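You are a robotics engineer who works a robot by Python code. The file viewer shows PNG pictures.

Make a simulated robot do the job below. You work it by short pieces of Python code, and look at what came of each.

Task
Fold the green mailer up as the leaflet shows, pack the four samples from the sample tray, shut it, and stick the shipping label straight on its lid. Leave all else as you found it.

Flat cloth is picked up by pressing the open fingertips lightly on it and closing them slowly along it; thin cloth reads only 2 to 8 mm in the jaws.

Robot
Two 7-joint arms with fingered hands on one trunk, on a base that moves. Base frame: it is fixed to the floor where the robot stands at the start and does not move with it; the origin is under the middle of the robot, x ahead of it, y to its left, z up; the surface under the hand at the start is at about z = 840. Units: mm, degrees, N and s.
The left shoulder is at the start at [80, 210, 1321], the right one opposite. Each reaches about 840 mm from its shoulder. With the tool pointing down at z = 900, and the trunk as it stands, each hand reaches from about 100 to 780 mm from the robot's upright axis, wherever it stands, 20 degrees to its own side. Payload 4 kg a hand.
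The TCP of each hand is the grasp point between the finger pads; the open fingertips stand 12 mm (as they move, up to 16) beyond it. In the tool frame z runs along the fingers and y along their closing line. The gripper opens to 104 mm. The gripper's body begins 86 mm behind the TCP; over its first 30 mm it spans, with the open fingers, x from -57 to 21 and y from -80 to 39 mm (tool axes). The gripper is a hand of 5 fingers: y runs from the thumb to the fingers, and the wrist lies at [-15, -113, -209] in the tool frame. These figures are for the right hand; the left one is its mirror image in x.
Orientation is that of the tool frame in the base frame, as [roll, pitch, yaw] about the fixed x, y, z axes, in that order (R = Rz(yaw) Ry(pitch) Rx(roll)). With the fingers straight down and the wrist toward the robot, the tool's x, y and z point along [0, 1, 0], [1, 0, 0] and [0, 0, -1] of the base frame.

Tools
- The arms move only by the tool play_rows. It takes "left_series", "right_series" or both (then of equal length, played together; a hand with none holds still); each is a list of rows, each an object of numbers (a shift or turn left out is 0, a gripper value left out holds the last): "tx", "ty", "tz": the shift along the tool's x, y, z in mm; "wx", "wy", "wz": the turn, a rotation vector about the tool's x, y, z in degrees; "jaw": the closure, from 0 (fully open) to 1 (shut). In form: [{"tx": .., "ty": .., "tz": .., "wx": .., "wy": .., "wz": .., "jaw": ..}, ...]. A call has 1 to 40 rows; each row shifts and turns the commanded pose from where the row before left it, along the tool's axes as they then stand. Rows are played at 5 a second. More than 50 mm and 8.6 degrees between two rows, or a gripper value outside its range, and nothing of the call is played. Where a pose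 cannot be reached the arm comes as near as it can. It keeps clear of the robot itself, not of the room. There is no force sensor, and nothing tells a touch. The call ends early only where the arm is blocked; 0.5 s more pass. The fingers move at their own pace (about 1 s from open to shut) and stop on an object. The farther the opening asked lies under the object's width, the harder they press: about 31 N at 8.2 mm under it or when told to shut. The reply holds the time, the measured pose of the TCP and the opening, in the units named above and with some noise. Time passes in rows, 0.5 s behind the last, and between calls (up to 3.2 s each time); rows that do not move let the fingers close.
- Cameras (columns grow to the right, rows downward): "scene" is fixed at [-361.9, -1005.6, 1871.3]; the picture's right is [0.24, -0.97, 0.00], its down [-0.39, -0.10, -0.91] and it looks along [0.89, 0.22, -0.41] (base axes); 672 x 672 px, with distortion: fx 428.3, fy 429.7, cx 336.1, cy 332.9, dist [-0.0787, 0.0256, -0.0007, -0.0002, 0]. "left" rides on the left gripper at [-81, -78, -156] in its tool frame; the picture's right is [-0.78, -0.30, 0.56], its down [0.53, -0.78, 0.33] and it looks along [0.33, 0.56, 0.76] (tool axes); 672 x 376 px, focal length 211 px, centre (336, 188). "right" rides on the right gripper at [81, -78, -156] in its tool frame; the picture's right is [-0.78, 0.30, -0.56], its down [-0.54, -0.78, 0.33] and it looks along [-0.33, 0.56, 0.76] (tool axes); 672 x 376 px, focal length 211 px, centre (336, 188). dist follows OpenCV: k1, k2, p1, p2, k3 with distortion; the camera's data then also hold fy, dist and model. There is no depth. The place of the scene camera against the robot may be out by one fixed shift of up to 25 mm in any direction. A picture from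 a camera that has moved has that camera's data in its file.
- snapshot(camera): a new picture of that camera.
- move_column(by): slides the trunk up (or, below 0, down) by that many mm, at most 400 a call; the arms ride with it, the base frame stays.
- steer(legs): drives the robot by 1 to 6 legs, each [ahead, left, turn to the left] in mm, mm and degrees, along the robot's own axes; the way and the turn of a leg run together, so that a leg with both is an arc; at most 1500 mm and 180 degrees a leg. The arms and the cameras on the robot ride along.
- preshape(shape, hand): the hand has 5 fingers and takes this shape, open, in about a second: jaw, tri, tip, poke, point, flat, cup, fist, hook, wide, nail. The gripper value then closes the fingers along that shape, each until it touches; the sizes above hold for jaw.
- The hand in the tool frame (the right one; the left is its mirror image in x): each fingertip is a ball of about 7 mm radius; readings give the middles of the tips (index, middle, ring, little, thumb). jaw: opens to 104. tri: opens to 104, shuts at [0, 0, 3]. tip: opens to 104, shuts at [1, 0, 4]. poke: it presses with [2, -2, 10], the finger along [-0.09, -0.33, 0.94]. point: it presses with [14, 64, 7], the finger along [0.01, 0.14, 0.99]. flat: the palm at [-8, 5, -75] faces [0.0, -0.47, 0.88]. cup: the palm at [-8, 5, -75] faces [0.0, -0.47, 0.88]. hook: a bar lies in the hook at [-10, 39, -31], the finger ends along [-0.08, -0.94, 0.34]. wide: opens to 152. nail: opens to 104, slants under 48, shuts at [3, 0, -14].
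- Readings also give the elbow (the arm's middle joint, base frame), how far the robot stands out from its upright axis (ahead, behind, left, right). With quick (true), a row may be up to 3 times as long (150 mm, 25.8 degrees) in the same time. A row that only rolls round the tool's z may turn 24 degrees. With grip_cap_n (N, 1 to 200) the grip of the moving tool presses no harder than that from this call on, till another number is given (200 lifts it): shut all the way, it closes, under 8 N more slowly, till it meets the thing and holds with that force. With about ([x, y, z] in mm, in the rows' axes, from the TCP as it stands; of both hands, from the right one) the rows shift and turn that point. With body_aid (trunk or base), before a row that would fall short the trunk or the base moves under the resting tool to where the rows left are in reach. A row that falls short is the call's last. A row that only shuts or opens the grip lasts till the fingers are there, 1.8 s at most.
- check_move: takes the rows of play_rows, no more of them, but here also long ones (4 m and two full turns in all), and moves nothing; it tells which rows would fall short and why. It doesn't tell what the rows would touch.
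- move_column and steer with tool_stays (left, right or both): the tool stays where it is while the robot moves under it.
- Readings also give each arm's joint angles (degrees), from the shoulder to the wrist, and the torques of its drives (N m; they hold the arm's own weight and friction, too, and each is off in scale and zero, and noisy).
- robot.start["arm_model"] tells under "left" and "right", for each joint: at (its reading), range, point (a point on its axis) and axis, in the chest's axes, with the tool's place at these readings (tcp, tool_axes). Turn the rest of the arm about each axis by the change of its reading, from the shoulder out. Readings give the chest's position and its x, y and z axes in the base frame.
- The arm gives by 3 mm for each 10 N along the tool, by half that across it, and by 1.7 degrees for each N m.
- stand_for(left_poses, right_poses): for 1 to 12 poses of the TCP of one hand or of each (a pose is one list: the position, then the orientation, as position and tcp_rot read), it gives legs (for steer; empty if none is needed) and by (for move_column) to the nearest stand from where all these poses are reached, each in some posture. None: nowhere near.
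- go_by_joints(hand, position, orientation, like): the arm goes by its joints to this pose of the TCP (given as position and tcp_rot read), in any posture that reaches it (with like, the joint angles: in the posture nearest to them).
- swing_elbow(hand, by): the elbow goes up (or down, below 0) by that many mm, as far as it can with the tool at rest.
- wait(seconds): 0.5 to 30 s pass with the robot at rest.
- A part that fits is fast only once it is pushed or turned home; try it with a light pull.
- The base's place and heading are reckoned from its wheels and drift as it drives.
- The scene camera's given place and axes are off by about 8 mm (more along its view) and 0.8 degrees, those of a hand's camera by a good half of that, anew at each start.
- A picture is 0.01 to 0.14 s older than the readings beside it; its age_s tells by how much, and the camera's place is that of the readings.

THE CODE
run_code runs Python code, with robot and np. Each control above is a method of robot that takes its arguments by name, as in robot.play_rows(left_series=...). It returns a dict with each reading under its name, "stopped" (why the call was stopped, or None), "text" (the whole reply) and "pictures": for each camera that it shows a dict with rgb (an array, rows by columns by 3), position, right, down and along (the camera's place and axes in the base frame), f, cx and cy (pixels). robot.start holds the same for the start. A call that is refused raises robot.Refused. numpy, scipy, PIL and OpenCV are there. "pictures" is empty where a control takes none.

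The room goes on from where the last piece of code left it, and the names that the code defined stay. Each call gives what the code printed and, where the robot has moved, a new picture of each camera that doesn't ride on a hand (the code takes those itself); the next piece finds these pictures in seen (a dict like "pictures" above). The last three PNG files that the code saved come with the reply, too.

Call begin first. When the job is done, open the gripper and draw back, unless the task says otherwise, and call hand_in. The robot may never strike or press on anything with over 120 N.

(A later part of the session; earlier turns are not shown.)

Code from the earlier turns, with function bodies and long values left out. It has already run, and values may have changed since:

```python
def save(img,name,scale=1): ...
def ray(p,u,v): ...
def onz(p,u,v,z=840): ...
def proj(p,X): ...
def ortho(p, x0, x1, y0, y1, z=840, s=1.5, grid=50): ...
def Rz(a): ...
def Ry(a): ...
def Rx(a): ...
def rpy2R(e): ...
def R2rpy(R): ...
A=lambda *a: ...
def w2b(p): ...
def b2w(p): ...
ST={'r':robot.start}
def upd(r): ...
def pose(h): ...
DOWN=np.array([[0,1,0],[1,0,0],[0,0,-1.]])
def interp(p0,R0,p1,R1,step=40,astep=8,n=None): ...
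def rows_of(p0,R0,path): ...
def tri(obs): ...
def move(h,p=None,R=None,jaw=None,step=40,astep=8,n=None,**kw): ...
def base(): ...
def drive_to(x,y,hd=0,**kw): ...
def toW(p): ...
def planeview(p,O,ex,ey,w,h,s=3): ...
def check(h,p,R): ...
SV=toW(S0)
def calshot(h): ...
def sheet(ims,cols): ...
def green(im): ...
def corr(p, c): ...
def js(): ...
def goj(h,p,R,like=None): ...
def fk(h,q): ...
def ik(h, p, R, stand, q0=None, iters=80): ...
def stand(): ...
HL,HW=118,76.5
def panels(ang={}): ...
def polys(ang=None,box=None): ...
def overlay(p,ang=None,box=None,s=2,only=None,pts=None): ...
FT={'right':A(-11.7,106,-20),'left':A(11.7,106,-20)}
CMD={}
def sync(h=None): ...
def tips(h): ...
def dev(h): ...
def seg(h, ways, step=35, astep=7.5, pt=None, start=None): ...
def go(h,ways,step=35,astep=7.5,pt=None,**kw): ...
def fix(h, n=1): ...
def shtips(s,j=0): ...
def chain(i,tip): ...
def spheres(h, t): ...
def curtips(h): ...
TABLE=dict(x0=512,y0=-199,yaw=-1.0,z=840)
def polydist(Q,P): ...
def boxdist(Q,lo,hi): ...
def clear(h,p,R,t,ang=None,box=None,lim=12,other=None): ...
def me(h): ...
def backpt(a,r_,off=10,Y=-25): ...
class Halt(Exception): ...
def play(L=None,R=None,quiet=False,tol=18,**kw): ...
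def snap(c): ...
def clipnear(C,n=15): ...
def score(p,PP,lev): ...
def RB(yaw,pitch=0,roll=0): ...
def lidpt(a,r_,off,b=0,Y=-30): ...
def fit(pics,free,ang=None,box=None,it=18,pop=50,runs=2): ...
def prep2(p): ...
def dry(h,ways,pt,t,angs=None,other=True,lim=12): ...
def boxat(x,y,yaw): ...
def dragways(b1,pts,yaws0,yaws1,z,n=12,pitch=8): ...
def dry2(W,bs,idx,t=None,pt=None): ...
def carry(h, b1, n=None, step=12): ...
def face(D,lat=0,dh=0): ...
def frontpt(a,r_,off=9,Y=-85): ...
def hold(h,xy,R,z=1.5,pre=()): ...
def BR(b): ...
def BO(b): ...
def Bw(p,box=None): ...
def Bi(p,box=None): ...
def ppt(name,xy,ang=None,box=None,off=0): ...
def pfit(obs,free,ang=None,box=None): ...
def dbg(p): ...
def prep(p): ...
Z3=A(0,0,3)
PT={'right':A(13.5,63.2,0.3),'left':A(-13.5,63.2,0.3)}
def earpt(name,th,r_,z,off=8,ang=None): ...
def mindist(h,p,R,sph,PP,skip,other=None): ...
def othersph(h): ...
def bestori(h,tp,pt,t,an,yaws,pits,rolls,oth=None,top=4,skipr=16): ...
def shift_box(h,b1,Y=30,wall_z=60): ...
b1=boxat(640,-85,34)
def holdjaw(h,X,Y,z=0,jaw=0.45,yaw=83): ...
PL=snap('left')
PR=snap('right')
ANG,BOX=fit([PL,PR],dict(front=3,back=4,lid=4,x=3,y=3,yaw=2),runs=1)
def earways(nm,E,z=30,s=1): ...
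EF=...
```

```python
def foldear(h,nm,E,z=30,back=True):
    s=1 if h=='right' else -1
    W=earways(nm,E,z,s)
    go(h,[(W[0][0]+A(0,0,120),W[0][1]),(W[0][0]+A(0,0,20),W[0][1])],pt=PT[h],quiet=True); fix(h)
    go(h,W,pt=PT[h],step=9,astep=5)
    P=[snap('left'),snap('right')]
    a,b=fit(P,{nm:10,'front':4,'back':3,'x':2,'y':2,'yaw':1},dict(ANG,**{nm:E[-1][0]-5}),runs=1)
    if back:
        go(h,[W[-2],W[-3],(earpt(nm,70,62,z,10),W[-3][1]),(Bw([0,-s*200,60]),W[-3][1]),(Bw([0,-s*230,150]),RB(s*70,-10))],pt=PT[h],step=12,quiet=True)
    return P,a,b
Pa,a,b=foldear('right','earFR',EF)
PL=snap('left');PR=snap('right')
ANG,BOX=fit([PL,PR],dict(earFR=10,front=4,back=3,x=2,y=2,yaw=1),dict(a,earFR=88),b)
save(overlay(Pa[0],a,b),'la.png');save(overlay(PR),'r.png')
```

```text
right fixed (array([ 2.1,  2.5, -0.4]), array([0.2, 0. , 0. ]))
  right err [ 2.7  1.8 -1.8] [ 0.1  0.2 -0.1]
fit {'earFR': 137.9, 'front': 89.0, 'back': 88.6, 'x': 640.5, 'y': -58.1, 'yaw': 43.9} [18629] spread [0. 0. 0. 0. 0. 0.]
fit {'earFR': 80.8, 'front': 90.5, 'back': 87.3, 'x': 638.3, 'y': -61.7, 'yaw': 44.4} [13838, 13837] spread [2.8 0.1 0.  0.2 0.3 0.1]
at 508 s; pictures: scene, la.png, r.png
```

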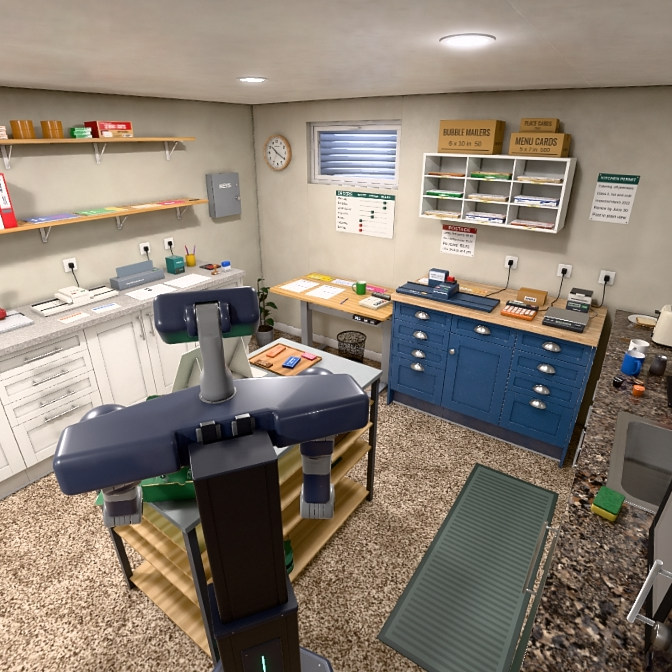

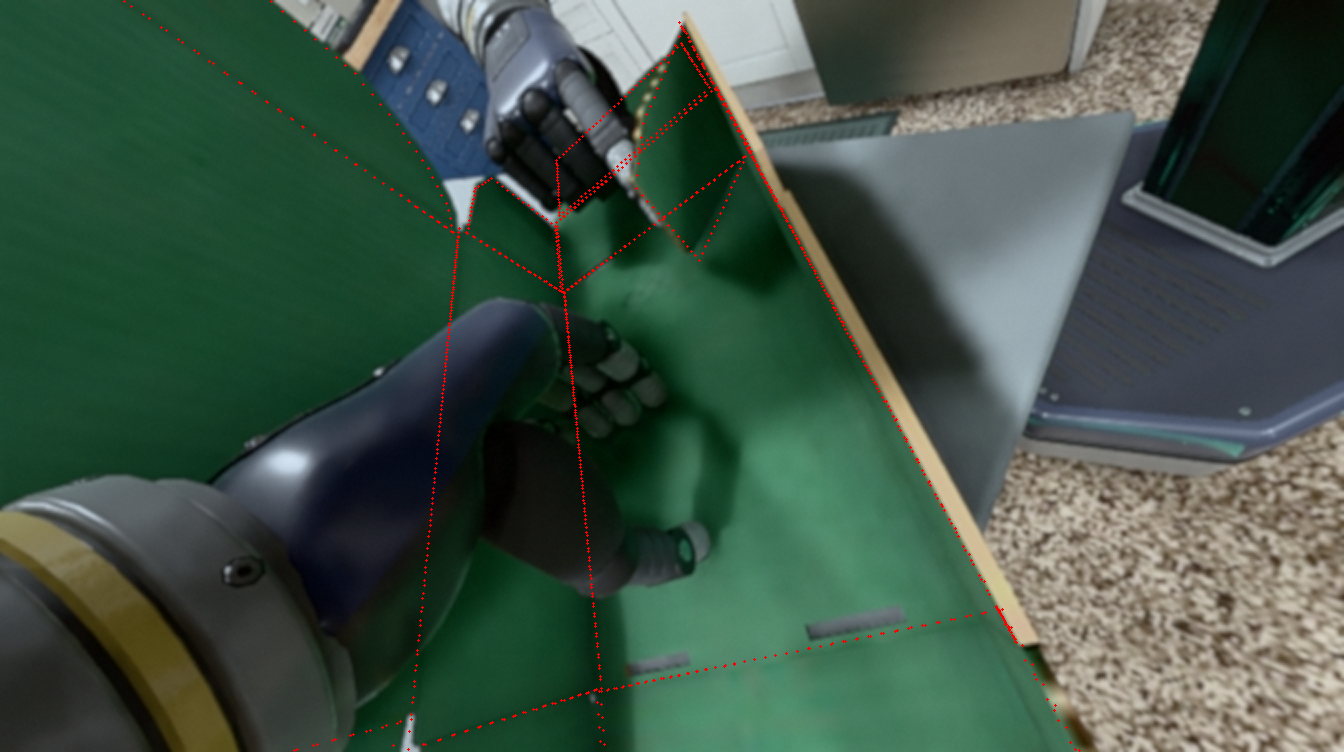

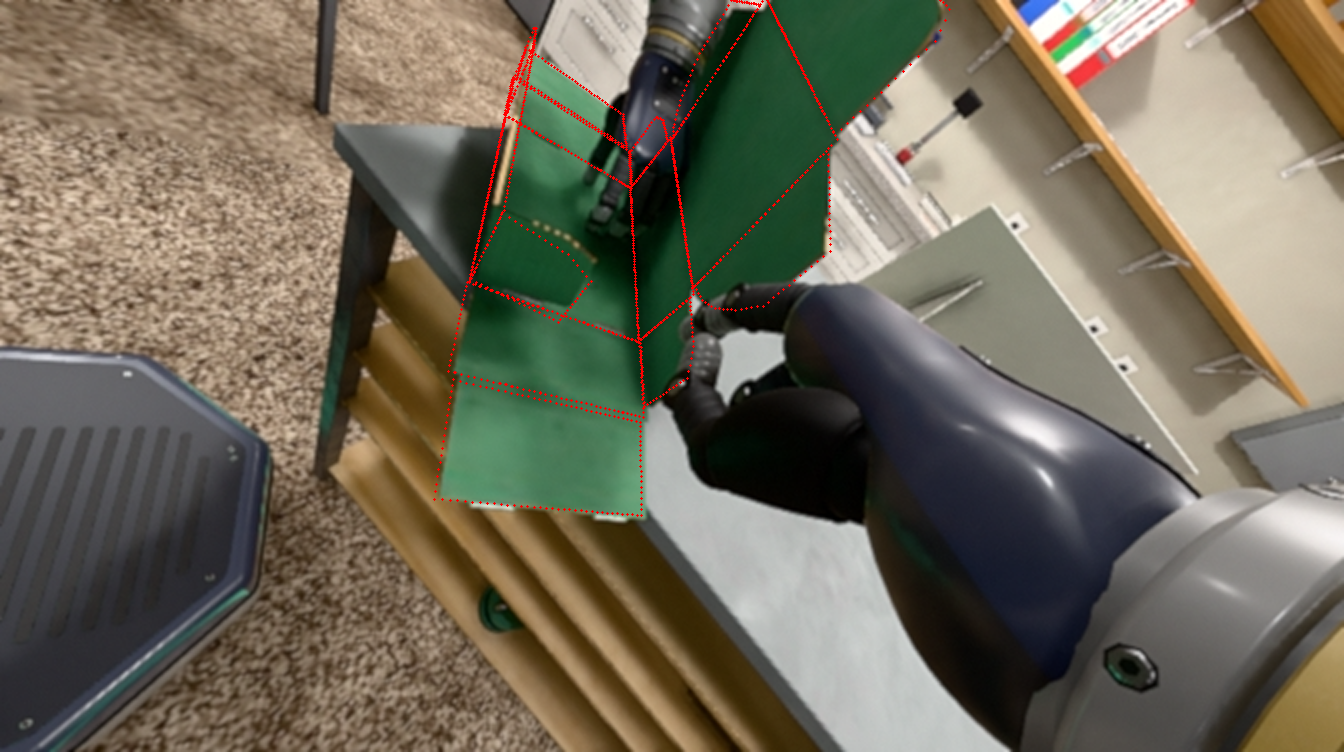

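```python
ANG['earFR']=94; BOX=boxat(640,-59.5,43.9)
EB=[(-14,66,10,86,-25),(20,58,9,86,-25),(45,55,8,86,-25),(70,54,8,84,-25),(90,55,8,82,-25),(115,57,8,80,-27),(136,60,8,78,-28)]
pre=[(Bw([40,-260,120]),RB(80,-20)),(Bw([100,-235,45]),RB(86,-25))]
dry('right',pre+earways('earBR',EB),PT['right'],shtips('point'),[{},{}]+[dict(earBR=max(0,e[0])) for e in EB],lim=8)
def foldear(h,nm,E,z=30,pre=None):
    s=1 if h=='right' else -1
    W=earways(nm,E,z,s)
    go(h,pre or[(W[0][0]+A(0,0,120),W[0][1]),(W[0][0]+A(0,0,20),W[0][1])],pt=PT[h],quiet=True); fix(h)
    go(h,W,pt=PT[h],step=9,astep=5)
    P=[snap('left'),snap('right')]
    a,b=fit(P,{nm:6,'front':3,'back':3,'x':2,'y':2,'yaw':1},dict(ANG,**{nm:E[-1][0]-2}),runs=1)
    go(h,[W[-2],W[-3],(earpt(nm,70,62,z,10),W[-3][1]),(Bw([0,-s*200,60]),W[-3][1]),(Bw([0,-s*210,170]),RB(s*65,-5))],pt=PT[h],step=12,quiet=True)
    return P,a,b
```

```text
0 {} {} ik 0 23 elb [ 788. -589. 1010.]
1 {} {} ik 0 31 elb [ 836. -534. 1036.]
2 {'earBR': 0} {} ik 0 37 elb [ 820. -509. 1031.]
3 {'earBR': 20} {'earBR': ('index2', 1)} ik 0 37 elb [ 797. -540. 1014.]
4 {'earBR': 45} {'earBR': ('index2', 0)} ik 0 37 elb [ 777. -551. 1005.]
5 {'earBR': 70} {'earBR': ('index2', 0)} ik 0 39 elb [ 749. -556.  997.]
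6 {'earBR': 90} {'earBR': ('index2', 0)} ik 0 42 elb [ 730. -558.  993.]
7 {'earBR': 115} {'earBR': ('index2', 0)} ik 0 46 elb [ 719. -556.  991.]
8 {'earBR': 136} {'earBR': ('index2', 0)} ik 0 52 elb [ 719. -552.  991.]
at 508 s; pictures: none, as the robot has not moved
```

```python
W=pre+earways('earBR',EB)
ok=all(min([v[1] for k,v in clear('right',w[0]-w[1]@PT['right'],w[1],shtips('point'),dict(ANG,earBR=t_),other=me('left')).items() if v[0]!='index2']+[9])>-3 for w,t_ in zip(W,[0,0]+[max(0,e[0]) for e in EB]))
print(ok)
if ok:
    Pa,a,b=foldear('right','earBR',EB,pre=pre)
    PL=snap('left');PR=snap('right')
    ANG,BOX=fit([PL,PR],dict(earFR=5,earBR=6,front=3,back=3,lid=3,x=2,y=2,yaw=1),dict(a,earBR=92),b)
    save(overlay(Pa[0],a,b),'la.png');save(overlay(PR),'r.png')
```

```text
True
  right fixed (array([ 1. , -0.1, -0.9]), array([ 0.1, -0.2, -0.1]))
  right err [-1.  -1.1  2.3] [0.1 0.1 0.2]
fit {'earBR': 138.3, 'front': 90.8, 'back': 88.5, 'x': 638.3, 'y': -60.8, 'yaw': 44.9} [20034] spread [0. 0. 0. 0. 0. 0.]
fit {'earFR': 94.6, 'earBR': 98.3, 'front': 90.7, 'back': 86.6, 'lid': 6.5, 'x': 638.3, 'y': -61.7, 'yaw': 44.5} [14137, 14123] spread [5.2 1.2 0.  0.1 0.2 0.2 0.2 0. ]
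at 521 s; pictures: scene, la.png, r.png
```

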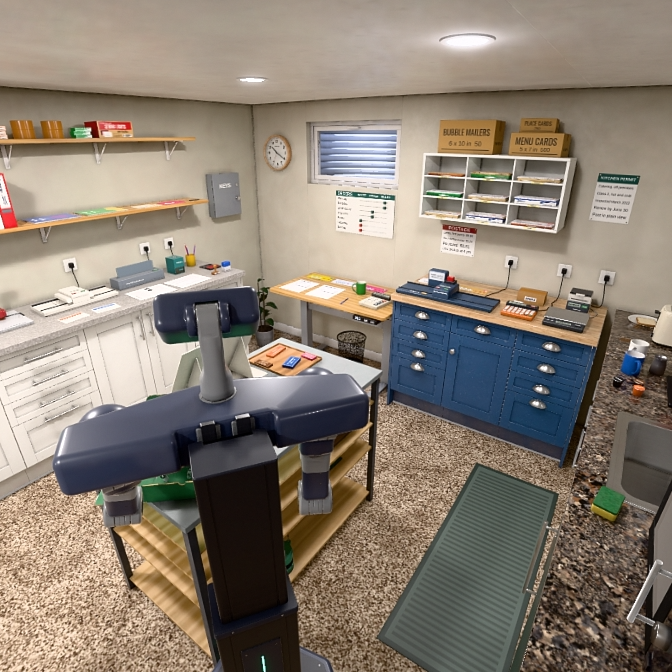

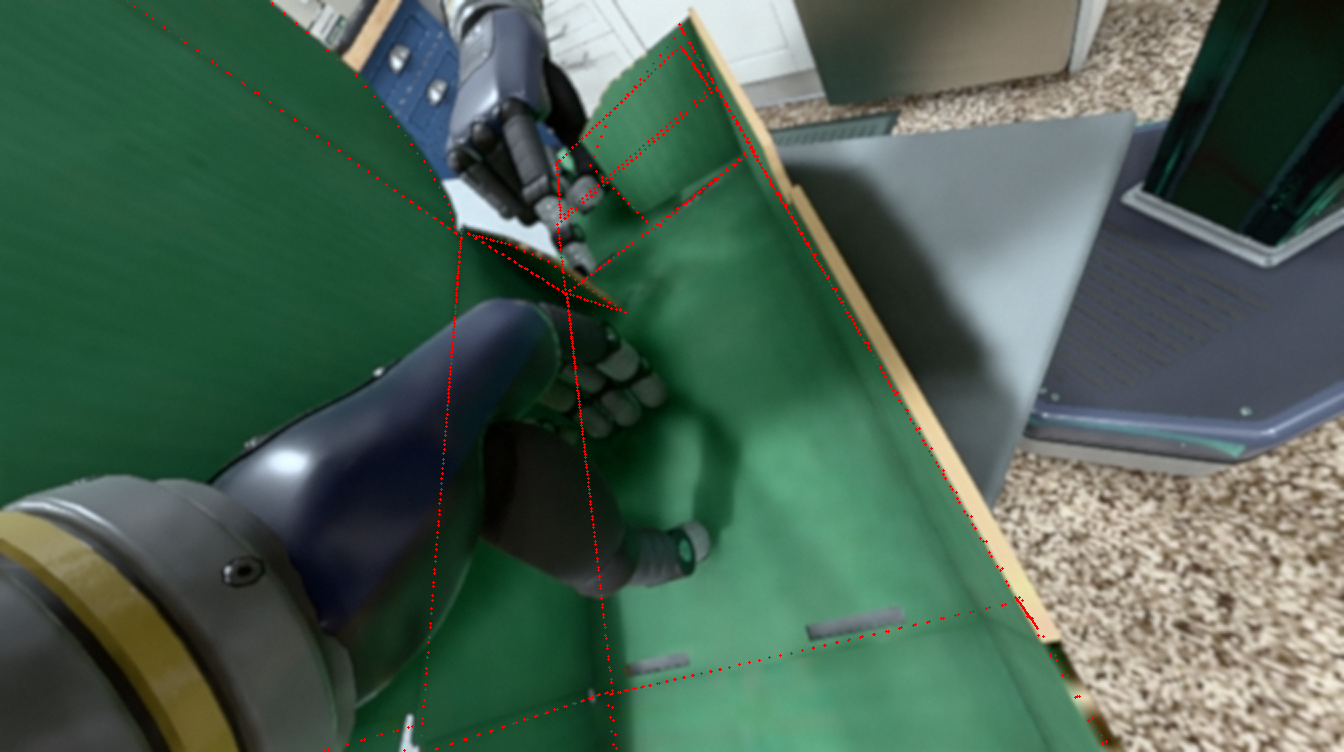

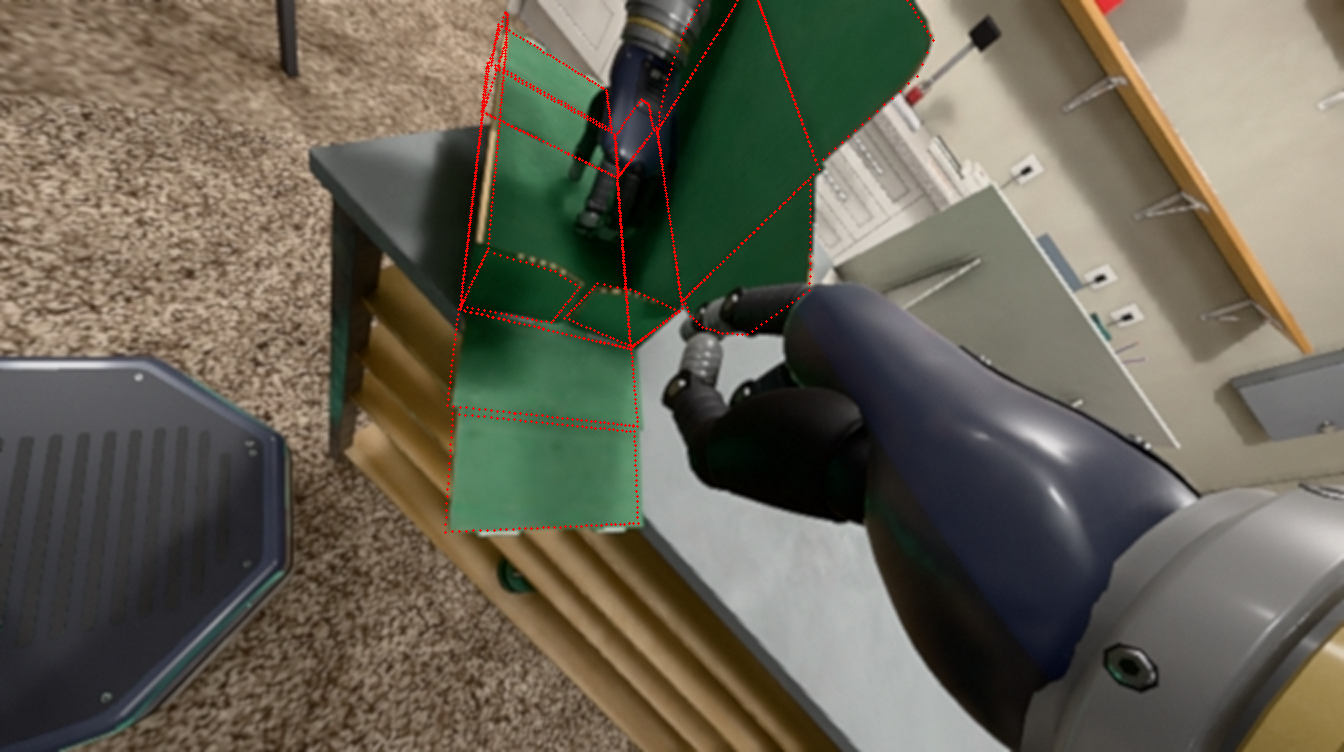

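```python
def rel(x,y,z):
    s=stand(); return Rz(s[2])@A(x,y,0)+A(s[0],s[1],z)
def RS(yaw,pitch=0,roll=0): return Rz(stand()[2]+yaw)@Ry(pitch)@Rx(roll)@DOWN
def unhold(h):
    p=Bi(CMD[h][0]); go(h,[(Bw([p[0],p[1],28]),None),(Bw([-15,p[1],32]),None),(Bw([-25,p[1],130]),None)],step=15,quiet=True)
def park():
    play(L=seg('left',[(rel(350,270,1030),RS(-15,-5))]),R=seg('right',[(rel(350,-270,1030),RS(15,-5))]),quiet=True)
unhold('left')
go('left',[(Bw([-140,130,190]),RB(-30,-5))])
upd(robot.move_column(by=60)); sync()
park(); js()
upd(robot.preshape(shape='point',hand='left')); upd(robot.preshape(shape='jaw',hand='right'))
face(590,0,0); face(480,215,-12)
upd(robot.move_column(by=-60)); sync()
play(L=seg('left',[(Bw([-20,240,170]),RB(-60,-10))],pt=PT['left']),R=seg('right',[(Bw([-110,-110,170]),RB(30,-5),0.45)])); js()
PL=snap('left');PR=snap('right')
ANG,BOX=fit([PL,PR],dict(front=3,back=3,lid=3,x=10,y=10,yaw=3))
holdjaw('right',15,-25)
PL=snap('left');PR=snap('right')
ANG,BOX=fit([PL,PR],dict(front=3,back=4,lid=4,x=3,y=3,yaw=2),runs=1)
dry('left',earways('earFL',EF,s=-1),PT['left'],shtips('point'),[dict(earFL=max(0,e[0])) for e in EF],lim=8)
preL=[(Bw([40,260,120]),RB(-80,-20)),(Bw([100,235,45]),RB(-86,-25))]
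dry('left',preL+earways('earBL',EB,s=-1),PT['left'],shtips('point'),[dict(earFL=95)]*2+[dict(earFL=95,earBL=max(0,e[0])) for e in EB],lim=8)
save(overlay(PL),'l.png')
```

```text
left err [ 0.2  3.7 -0.3] [-0.2 -0.4 -0. ]
L [49.1, -8.2, -11.1, 130.2, 31.0, -93.7, -43.4] [ 340.  -392.3 1052.7] R [22.5, -8.2, 13.3, 130.4, 32.8, -92.2, -40.0] [ 621.8 -594.  1056. ] chest z 1348.4
base [ 224.8 -446.4   44.4]
base [ 171.6 -239.9   32.2]
  left err [-1.7  0.7 -0.1] [ 0.1  0.3 -0.3]
  right err [-1.6 -1.  -2.4] [-0.1 -0.4 -0.2]
L [40.4, 6.8, -17.6, 121.2, 46.8, -102.3, -49.4] [123.8  -4.3 985.8] R [18.4, 14.2, 9.1, 118.0, 39.2, -109.5, -48.8] [ 402.  -360.   992.1] chest z 1287.7
fit {'front': 81.2, 'back': 90.2, 'lid': 5.1, 'x': 639.9, 'y': -51.3, 'yaw': 43.5} [9015, 9011] spread [0.6 0.3 0.4 0.  0.1 0. ]
  right fixed (array([ 0.5, -0.6,  0.8]), array([0.1, 0.1, 0. ]))
  right err [ 0.1  1.2 10. ] [ 0.6 -0.1  0. ]
[ 31.3   9.4  10.1  11.3 -61.1   9.1] [ -1.1 -10.7  -1.4  -3.2  -2.5   0.9  -0.2]
fit {'front': 82.7, 'back': 91.5, 'lid': 1.8, 'x': 643.0, 'y': -50.8, 'yaw': 43.5} [14874] spread [0. 0. 0. 0. 0. 0.]
0 {'earFL': 0} {} ik 0 37 elb [   9. -135. 1036.]
1 {'earFL': 20} {'earFL': ('index2', 0)} ik 0 43 elb [  23. -108. 1019.]
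2 {'earFL': 45} {'earFL': ('index2', 0)} ik 0 51 elb [  43.  -74. 1004.]
3 {'earFL': 70} {'earFL': ('index2', 0)} ik 0 47 elb [ 83. -46. 992.]
4 {'earFL': 90} {'earFL': ('index2', 0)} ik 0 37 elb [132. -22. 988.]
5 {'earFL': 115} {'earFL': ('index2', 0)} ik 0 37 elb [149.  30. 994.]
6 {'earFL': 138} {'earFL': ('index2', 0)} ik 0 39 elb [ 160.   66. 1003.]
0 {'earFL': 95} {} ik 0 27 elb [ 105.  129. 1030.]
1 {'earFL': 95} {'BLOCK': ('little0', -25)} ik 0 30 elb [ 193.  156. 1056.]
2 {'earFL': 95, 'earBL': 0} {'BLOCK': ('little1', -46)} ik 0 34 elb [ 215.  136. 1049.]
3 {'earFL': 95, 'earBL': 20} {'earBL': ('index2', 1), 'BLOCK': ('palm', -21)} ik 0 36 elb [ 176.  118. 1028.]
4 {'earFL': 95, 'earBL': 45} {'earBL': ('index2', 0), 'BLOCK': ('palm', -4)} ik 0 37 elb [ 161.  103. 1018.]
5 {'earFL': 95, 'earBL': 70} {'earBL': ('index2', 0)} ik 0 40 elb [ 150.   80. 1007.]
6 {'earFL': 95, 'earBL': 90} {'earBL': ('index2', 0)} ik 0 43 elb [ 147.   62. 1001.]
7 {'earFL': 95, 'earBL': 115} {'earBL': ('index2', 0)} ik 0 47 elb [149.  49. 998.]
8 {'earFL': 95, 'earBL': 136} {'earBL': ('index2', 0)} ik 0 51 elb [155.  45. 997.]
at 546 s; pictures: scene, l.png
```

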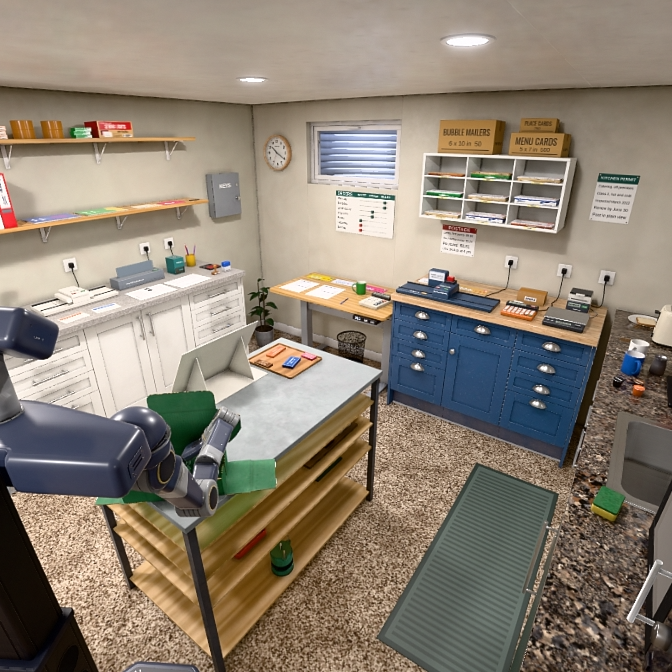

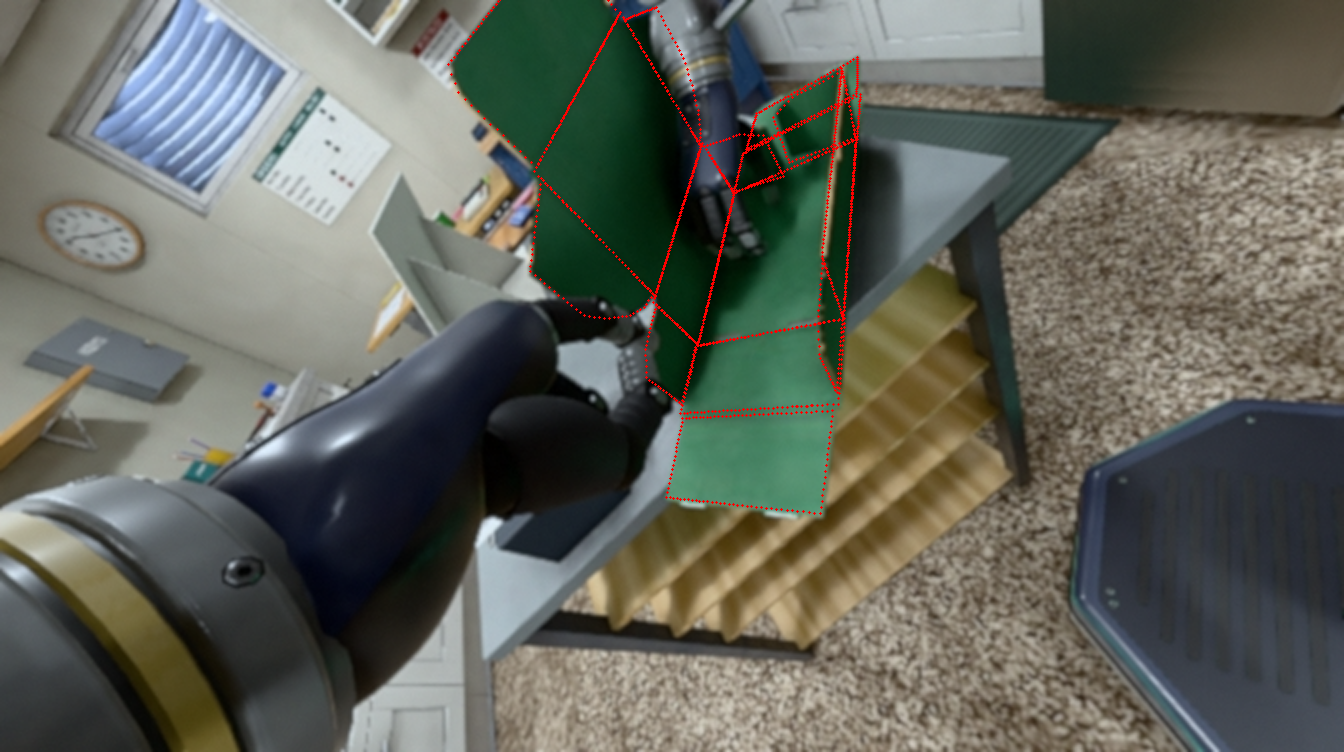

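```python
c=onz(PL,505,79,840); c2=onz(PL,244,330,840); print(c,c2,np.degrees(np.arctan2(c2[1]-c[1],c2[0]-c[0]))-90)
TABLE.update(x0=c[0],y0=c[1])
import inspect
BLK=((14,435,0),(133,590,917))
def clear(h,p,R,t,ang=None,box=None,lim=12,other=None):
    P,r,N=spheres(h,t); Q=P@R.T+p; out={}
    def add(k,d):
        i=d.argmin()
        if d[i]<lim: out[k]=(N[i],round(float(d[i])))
    for k,Pl in polys(ang,box).items(): add(k,polydist(Q,Pl)-r-1)
    Qt=(Q-A(TABLE['x0'],TABLE['y0'],0))@Rz(TABLE['yaw'])
    add('TABLE',boxdist(Qt,(0,0,0),(1180,655,TABLE['z']))-r)
    add('BLOCK',boxdist(Qt,*BLK)-r-8); add('LEAF',boxdist(Qt,(370,420,0),(830,620,1130))-r-15)
    if other is not None:
        oh='left' if h=='right' else 'right'; P2,r2,_=spheres(oh,other[2]); Q2=P2@other[1].T+other[0]
        add('OTHER',(np.linalg.norm(Q[:,None]-Q2[None],axis=2)-r2[None]).min(1)-r-10)
    return out
EF2=EF[:-1]+[(134,60,8,95,-30)]
Pa,a,b=foldear('left','earFL',EF2)
PL=snap('left');PR=snap('right')
ANG,BOX=fit([PL,PR],dict(earFL=6,front=3,back=3,x=2,y=2,yaw=1),dict(a,earFL=92),b)
save(overlay(PL),'l.png')
for y,p_,z in[(78,-15,50),(72,-20,45),(80,-5,50),(75,-10,55)]:
    R=RB(-y,p_); print(y,p_,z,[clear('left',tp-R@PT['left'],R,shtips('point'),dict(ANG,earBL=t_),lim=15) for tp,t_ in[(Bw([92,212,z]),0),(earpt('earBL',-10,68,z,10),0),(earpt('earBL',20,60,z,9),20)]])
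```

```text
[ 505.4 -194.   840. ] [509.  455.5 840. ] -0.3109043900071242
  left fixed (array([-0.1,  0.9, -3.4]), array([ 0.1, -0. ,  0.1]))
  left err [-0.9 -1.2 -1.5] [-0.4  0.2 -0.2]
fit {'earFL': 139.0, 'front': 87.4, 'back': 90.5, 'x': 640.7, 'y': -52.6, 'yaw': 43.3} [19002] spread [0. 0. 0. 0. 0. 0.]
fit {'earFL': 91.9, 'front': 83.3, 'back': 90.8, 'x': 643.3, 'y': -50.3, 'yaw': 43.4} [15534, 15528] spread [4.6 0.2 0.1 0.1 0.4 0. ]
78 -15 50 [{'BLOCK': ('ring1', -15)}, {'earBL': ('index1', 13), 'BLOCK': ('little1', -8)}, {'earBL': ('index2', 1), 'BLOCK': ('little1', 13)}]
72 -20 45 [{'BLOCK': ('little0', -19)}, {'earBL': ('index1', 12), 'BLOCK': ('little1', -12)}, {'earBL': ('index2', 1)}]
80 -5 50 [{'BLOCK': ('ring0', -7)}, {'earBL': ('index1', 14), 'BLOCK': ('little0', 3)}, {'earBL': ('index2', 1)}]
75 -10 55 [{'BLOCK': ('ring1', -6)}, {'earBL': ('index2', 13), 'BLOCK': ('little0', 3)}, {'earBL': ('index2', 1)}]
at 560 s; pictures: scene, l.png
```

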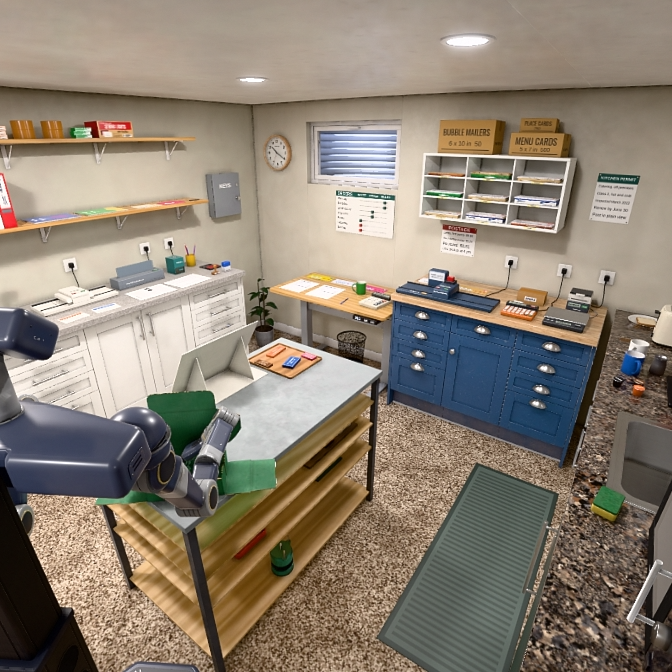

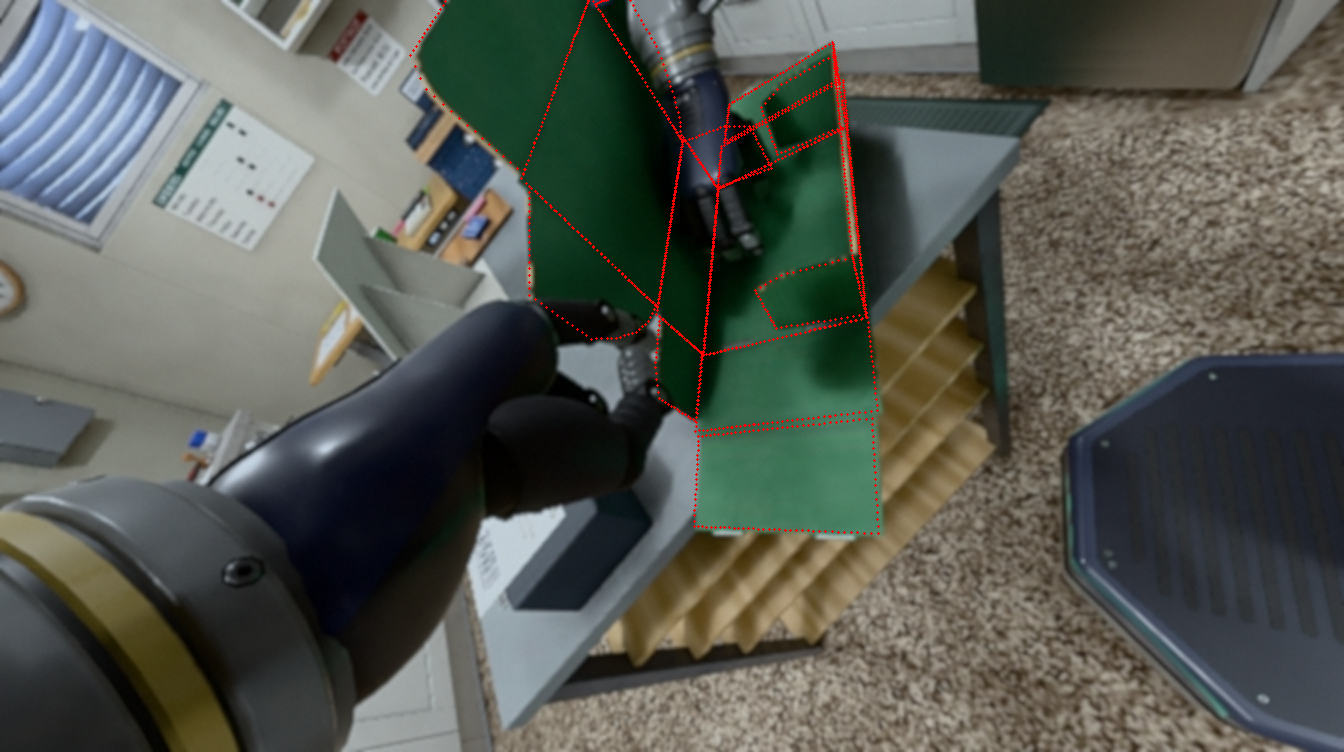

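```python
unhold('right')
go('right',[(Bw([-70,-20,135]),RB(25),0.5)])
b1=boxat(632,-112,43.4)
shift_box('right',b1,Y=0); BOX=dict(b1)
go('right',[(Bw([-110,-110,170]),RB(30,-5),0.45)])
go('left',[(Bw([-20,240,170]),RB(-60,-10))],pt=PT['left'])
PL=snap('left');PR=snap('right')
ANG,BOX=fit([PL,PR],dict(front=4,back=3,lid=3,x=8,y=8,yaw=4))
save(overlay(PL),'l.png'); print(Bi([*stand()[:2],840]),Bi([TABLE['x0'],TABLE['y0'],840]))
EBL=[(-14,66,10,84,-15),(20,58,9,85,-20),(45,55,8,86,-25),(70,54,8,84,-25),(90,55,8,82,-25),(115,57,8,80,-27),(133,60,8,78,-28)]
preL=[(Bw([40,240,130]),RB(-80,-15)),(Bw([60,215,60]),RB(-82,-12)),(Bw([98,212,45]),RB(-84,-12))]
dry('left',preL+earways('earBL',EBL,36,s=-1),PT['left'],shtips('point'),[{}]*3+[dict(earBL=max(0,e[0])) for e in EBL],lim=12,other=False)
```

```text
right err [ 1.8  1.1 -0.4] [ 0.   0.1 -0.1]
  right fixed (array([ 0.3, -1.7, -0.2]), array([ 0.1, -0. , -0.1]))
  right err [-0.3  0.1  1.3] [-0.1 -0.3  0.1]
  right err [ 0.8 -0.9  1.6] [-0.3 -0.2 -0.2]
  left err [-1.8  3.2 -3.3] [-0.1  0.1  0.1]
fit {'front': 82.0, 'back': 91.1, 'lid': -0.1, 'x': 637.5, 'y': -114.8, 'yaw': 39.1} [9023, 9009] spread [0.1 0.7 0.8 0.  0.1 0. ]
[-440.7  196.6   -1.2] [-152.4   21.8   -1.2]
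0 {} {} ik 0 31 elb [ 111.  137. 1034.]
1 {} {} ik 0 38 elb [ 139.  133. 1031.]
2 {} {} ik 0 39 elb [ 178.  151. 1048.]
3 {'earBL': 0} {} ik 0 42 elb [ 194.  135. 1042.]
4 {'earBL': 20} {'earBL': ('index2', 1)} ik 0 40 elb [ 167.  111. 1022.]
5 {'earBL': 45} {'earBL': ('index2', 0)} ik 0 39 elb [ 159.   90. 1011.]
6 {'earBL': 70} {'earBL': ('index2', 0)} ik 0 42 elb [ 149.   66. 1002.]
7 {'earBL': 90} {'earBL': ('index2', 0)} ik 0 44 elb [144.  49. 997.]
8 {'earBL': 115} {'earBL': ('index2', 0)} ik 0 49 elb [146.  37. 994.]
9 {'earBL': 133} {'earBL': ('index2', 0)} ik 0 53 elb [149.  32. 994.]
at 579 s; pictures: scene, l.png
```

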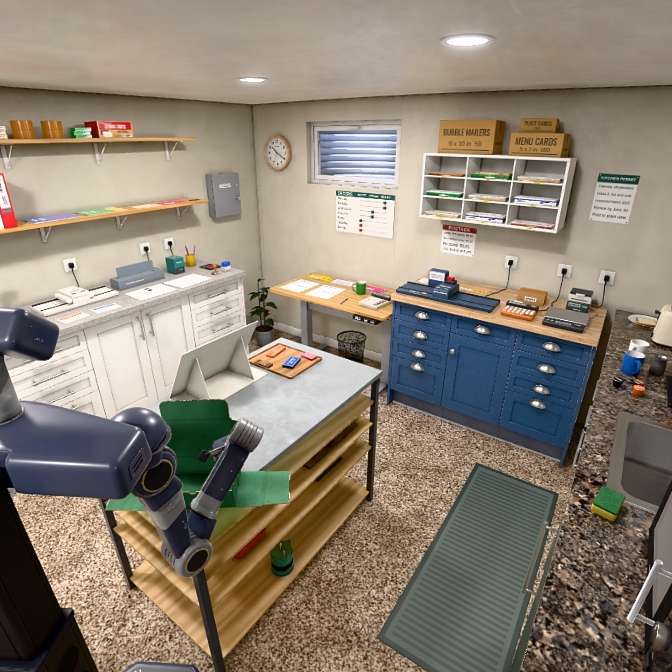

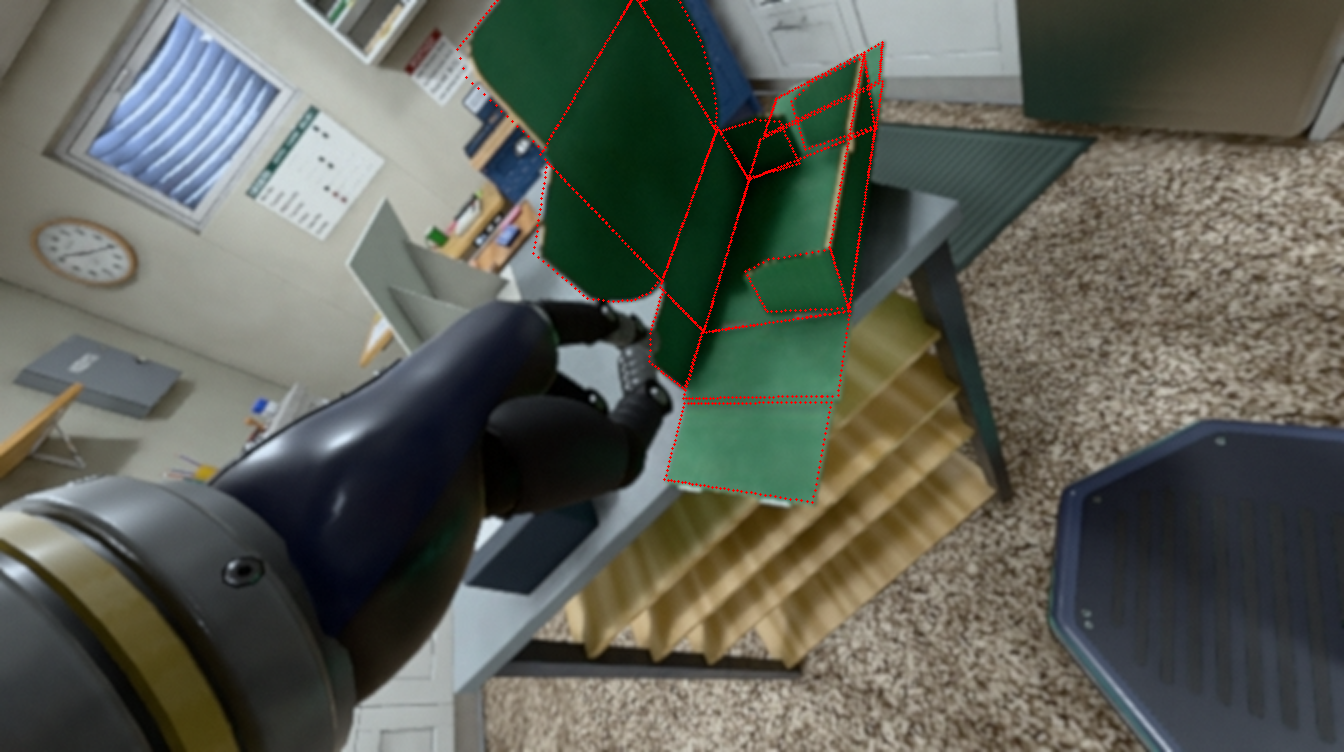

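```python
holdjaw('right',15,-25)
PL=snap('left');PR=snap('right')
ANG,BOX=fit([PL,PR],dict(front=3,back=4,lid=4,x=3,y=3,yaw=2),runs=1)
preL=[(Bw([40,240,130]),RB(-80,-15)),(Bw([60,215,60]),RB(-82,-12)),(Bw([98,212,45]),RB(-84,-12))]
Pa,a,b=foldear('left','earBL',EBL,z=34,pre=preL)
PL=snap('left');PR=snap('right')
ANG,BOX=fit([PL,PR],dict(earFL=5,earBL=6,front=3,back=3,lid=3,x=2,y=2,yaw=1),dict(a,earBL=92),b)
save(overlay(PL),'l.png');save(overlay(PR),'r.png')
```

```text
right fixed (array([-1.3, -0.1, -0.7]), array([-0.1, -0.2, -0.1]))
  right err [1.4 1.8 9.1] [0.1 0.2 0. ]
[ 32.6   8.9   9.3  11.9 -60.8   9.2] [ -0.2 -10.2  -1.3  -3.4  -3.    0.9  -0.2]
fit {'front': 84.1, 'back': 91.2, 'lid': 2.1, 'x': 640.5, 'y': -112.5, 'yaw': 39.6} [15090] spread [0. 0. 0. 0. 0. 0.]
  left fixed (array([ 0.5,  0.4, -1.6]), array([-0.4,  0.4, -0.2]))
  left err [-0.3  0.4  0.5] [-0.5  0.2  0. ]
fit {'earBL': 136.4, 'front': 86.6, 'back': 89.0, 'x': 637.2, 'y': -114.3, 'yaw': 39.0} [20495] spread [0. 0. 0. 0. 0. 0.]
fit {'earFL': 91.0, 'earBL': 91.1, 'front': 83.9, 'back': 90.4, 'lid': 2.3, 'x': 639.9, 'y': -113.1, 'yaw': 39.6} [15539, 15399] spread [2.8 1.3 2.5 1.7 1.5 2.7 1.2 0.3]
at 598 s; pictures: scene, l.png, r.png
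```

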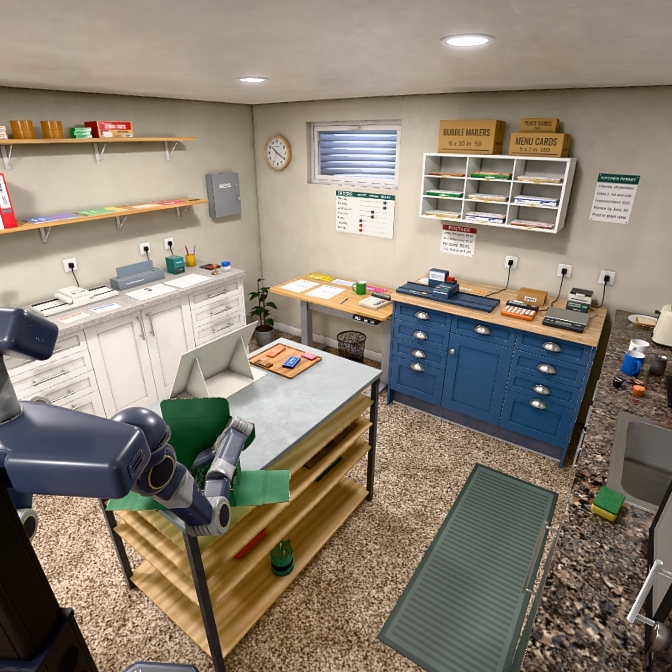

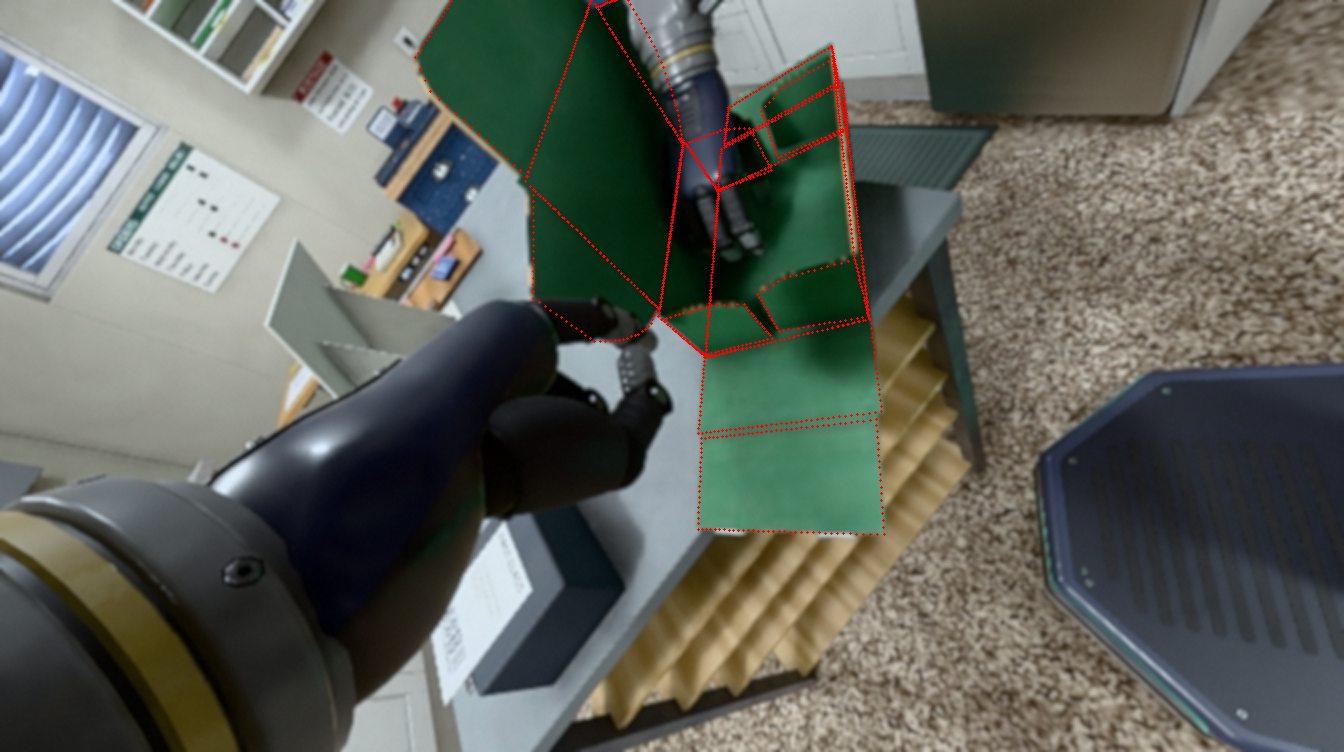

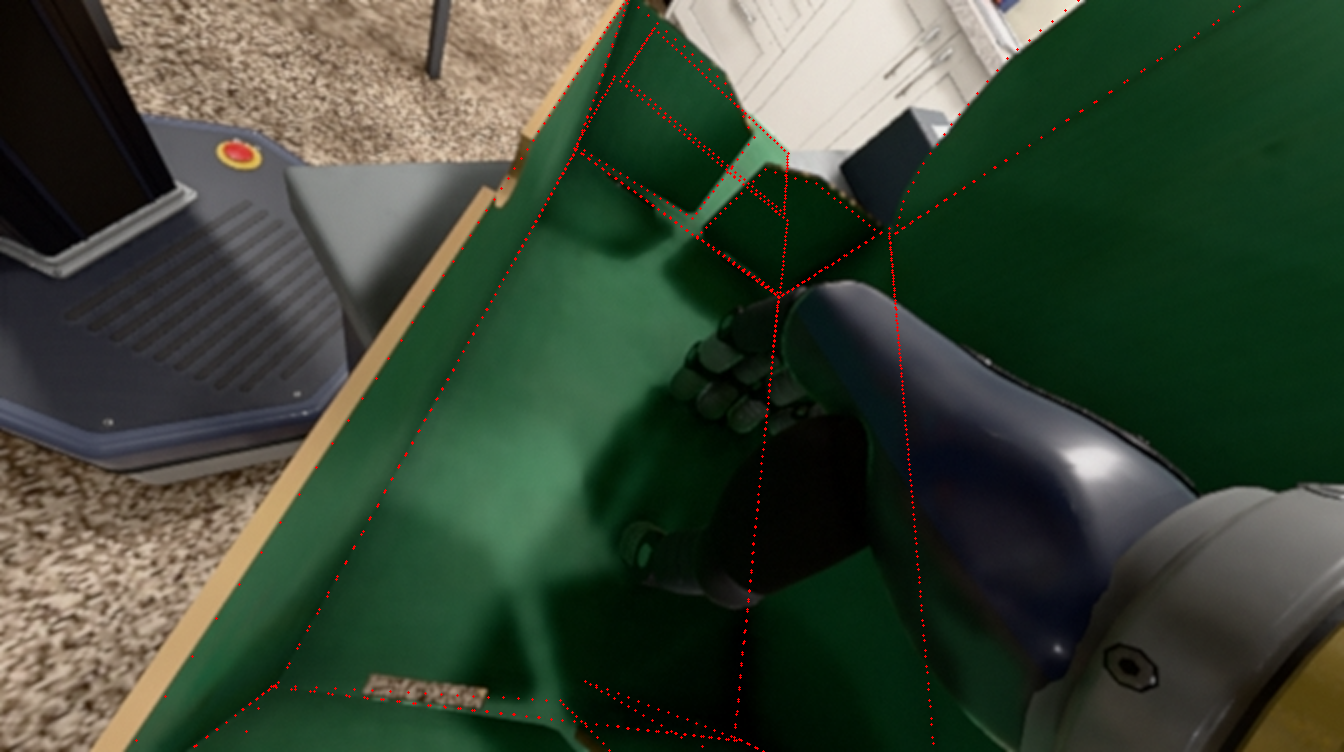

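```python
go('left',[(Bw([-60,260,170]),RB(-55,-10))],pt=PT['left'])
upd(robot.preshape(shape='flat',hand='left'))
p=Bi(CMD['right'][0])
go('right',[(Bw([p[0],p[1],25]),None),(Bw([24,-20,25]),None),(Bw([24,-20,2]),None)],step=8)
PL=snap('left');PR=snap('right')
ANG,BOX=fit([PL,PR],dict(front=3,back=4,lid=4,x=3,y=3,yaw=2),runs=1)
def sidept(s,a,r_,off=9,X=-45):
    a=np.radians(a); return Bw([X,s*(HL+r_*np.cos(a)+off*np.sin(a)),r_*np.sin(a)-off*np.cos(a)])
SA=[(0,64,30,-48,52,-48),(0,64,12,-48,52,-48),(15,64,10,-46,56,-42),(30,63,9,-42,62,-35),(45,62,9,-38,68,-28),(60,61,9,-33,73,-22),(75,60,9,-28,78,-18),(90,58,8,-25,80,-15)]
def sideways(s): return [(sidept(s,a_,r_,o,X),RB(-s*y,p_)) for a_,r_,o,X,y,p_ in SA]
preS=[(Bw([-125,215,90]),RB(-50,-25)),(Bw([-120,210,-35]),RB(-50,-45))]
dry('left',preS+sideways(1),FT['left'],shtips('flat'),[{},{}]+[dict(sideL=e[0]) for e in SA],lim=12)
```

```text
left err [-1.1  0.6  1.4] [-0.3  0.1  0. ]
  right err [ 1.8  2.3 12. ] [0.1 0.1 0.1]
fit {'front': 86.6, 'back': 87.0, 'lid': 5.5, 'x': 644.2, 'y': -106.9, 'yaw': 41.3} [14604] spread [0. 0. 0. 0. 0. 0.]
0 {} {} ik 0 14 elb [ -68. -178. 1118.]
1 {} {} ik 0 26 elb [  74. -156. 1023.]
2 {'sideL': 0} {} ik 0 28 elb [ 100. -111. 1002.]
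3 {'sideL': 0} {'sideL': ('middle1', 1), 'stripL': ('middle1', 1), 'rollL': ('middle1', 2)} ik 0 32 elb [  93. -124. 1007.]
4 {'sideL': 15} {'sideL': ('middle1', 1), 'stripL': ('middle1', 1), 'rollL': ('middle1', 2)} ik 0 45 elb [  65. -125. 1012.]
5 {'sideL': 30} {'sideL': ('index1', 0), 'stripL': ('index1', 2), 'rollL': ('index1', 3)} ik 0 47 elb [  36.  -97. 1011.]
6 {'sideL': 45} {'sideL': ('middle2', 1), 'stripL': ('index1', 4), 'rollL': ('index1', 6)} ik 0 48 elb [  21.  -56. 1007.]
7 {'sideL': 60} {'sideL': ('middle2', 1), 'stripL': ('middle1', 7), 'rollL': ('index1', 9)} ik 0 49 elb [  37.  -34. 1000.]
8 {'sideL': 75} {'sideL': ('middle2', 1), 'stripL': ('middle1', 10)} ik 0 39 elb [ 75. -34. 991.]
9 {'sideL': 90} {'sideL': ('middle2', 0), 'earFL': ('middle2', 2)} ik 0 36 elb [ 96. -34. 989.]
at 602 s; pictures: scene
```

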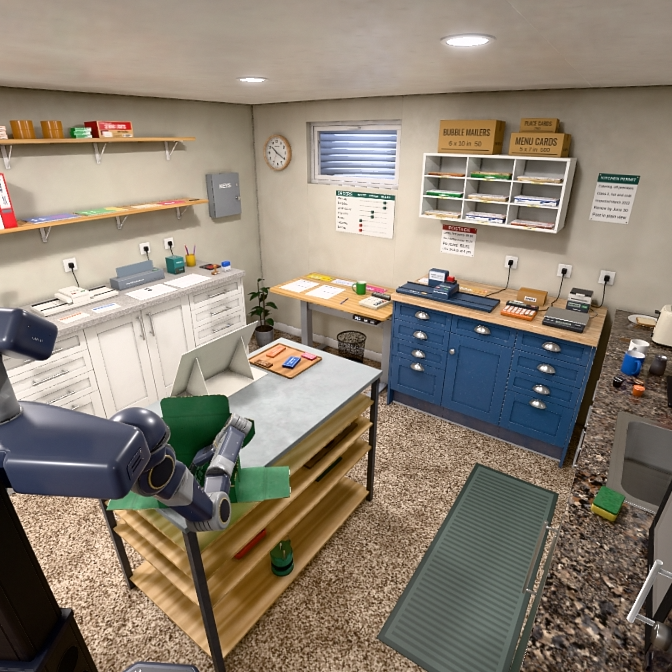

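```python
W=sideways(1)
go('left',[(Bw([-125,215,90]),RB(-55,-25)),(Bw([-120,210,-35]),RB(-52,-45)),W[0]],pt=FT['left'],step=25); fix('left')
go('left',W[1:6],pt=FT['left'],step=8,astep=4)
PL=snap('left');PR=snap('right')
a,b=fit([PL,PR],dict(sideL=8,rollL=8,x=3,y=3,yaw=2),dict(ANG,sideL=58),runs=1)
save(overlay(PL,a,b),'l.png');save(overlay(PR,a,b),'r.png')
```

```text
left err [0.2 0.8 2.1] [-0.1  0.4 -0.3]
  left fixed (array([-0.4,  0.5,  0.8]), array([-0.2, -0.2, -0.2]))
  left err [-0.8  1.7  0.5] [ 0.  -0.1 -0. ]
fit {'sideL': 62.7, 'rollL': -7.1, 'x': 646.1, 'y': -108.1, 'yaw': 41.2} [15181] spread [0. 0. 0. 0. 0.]
at 611 s; pictures: scene, l.png, r.png
```

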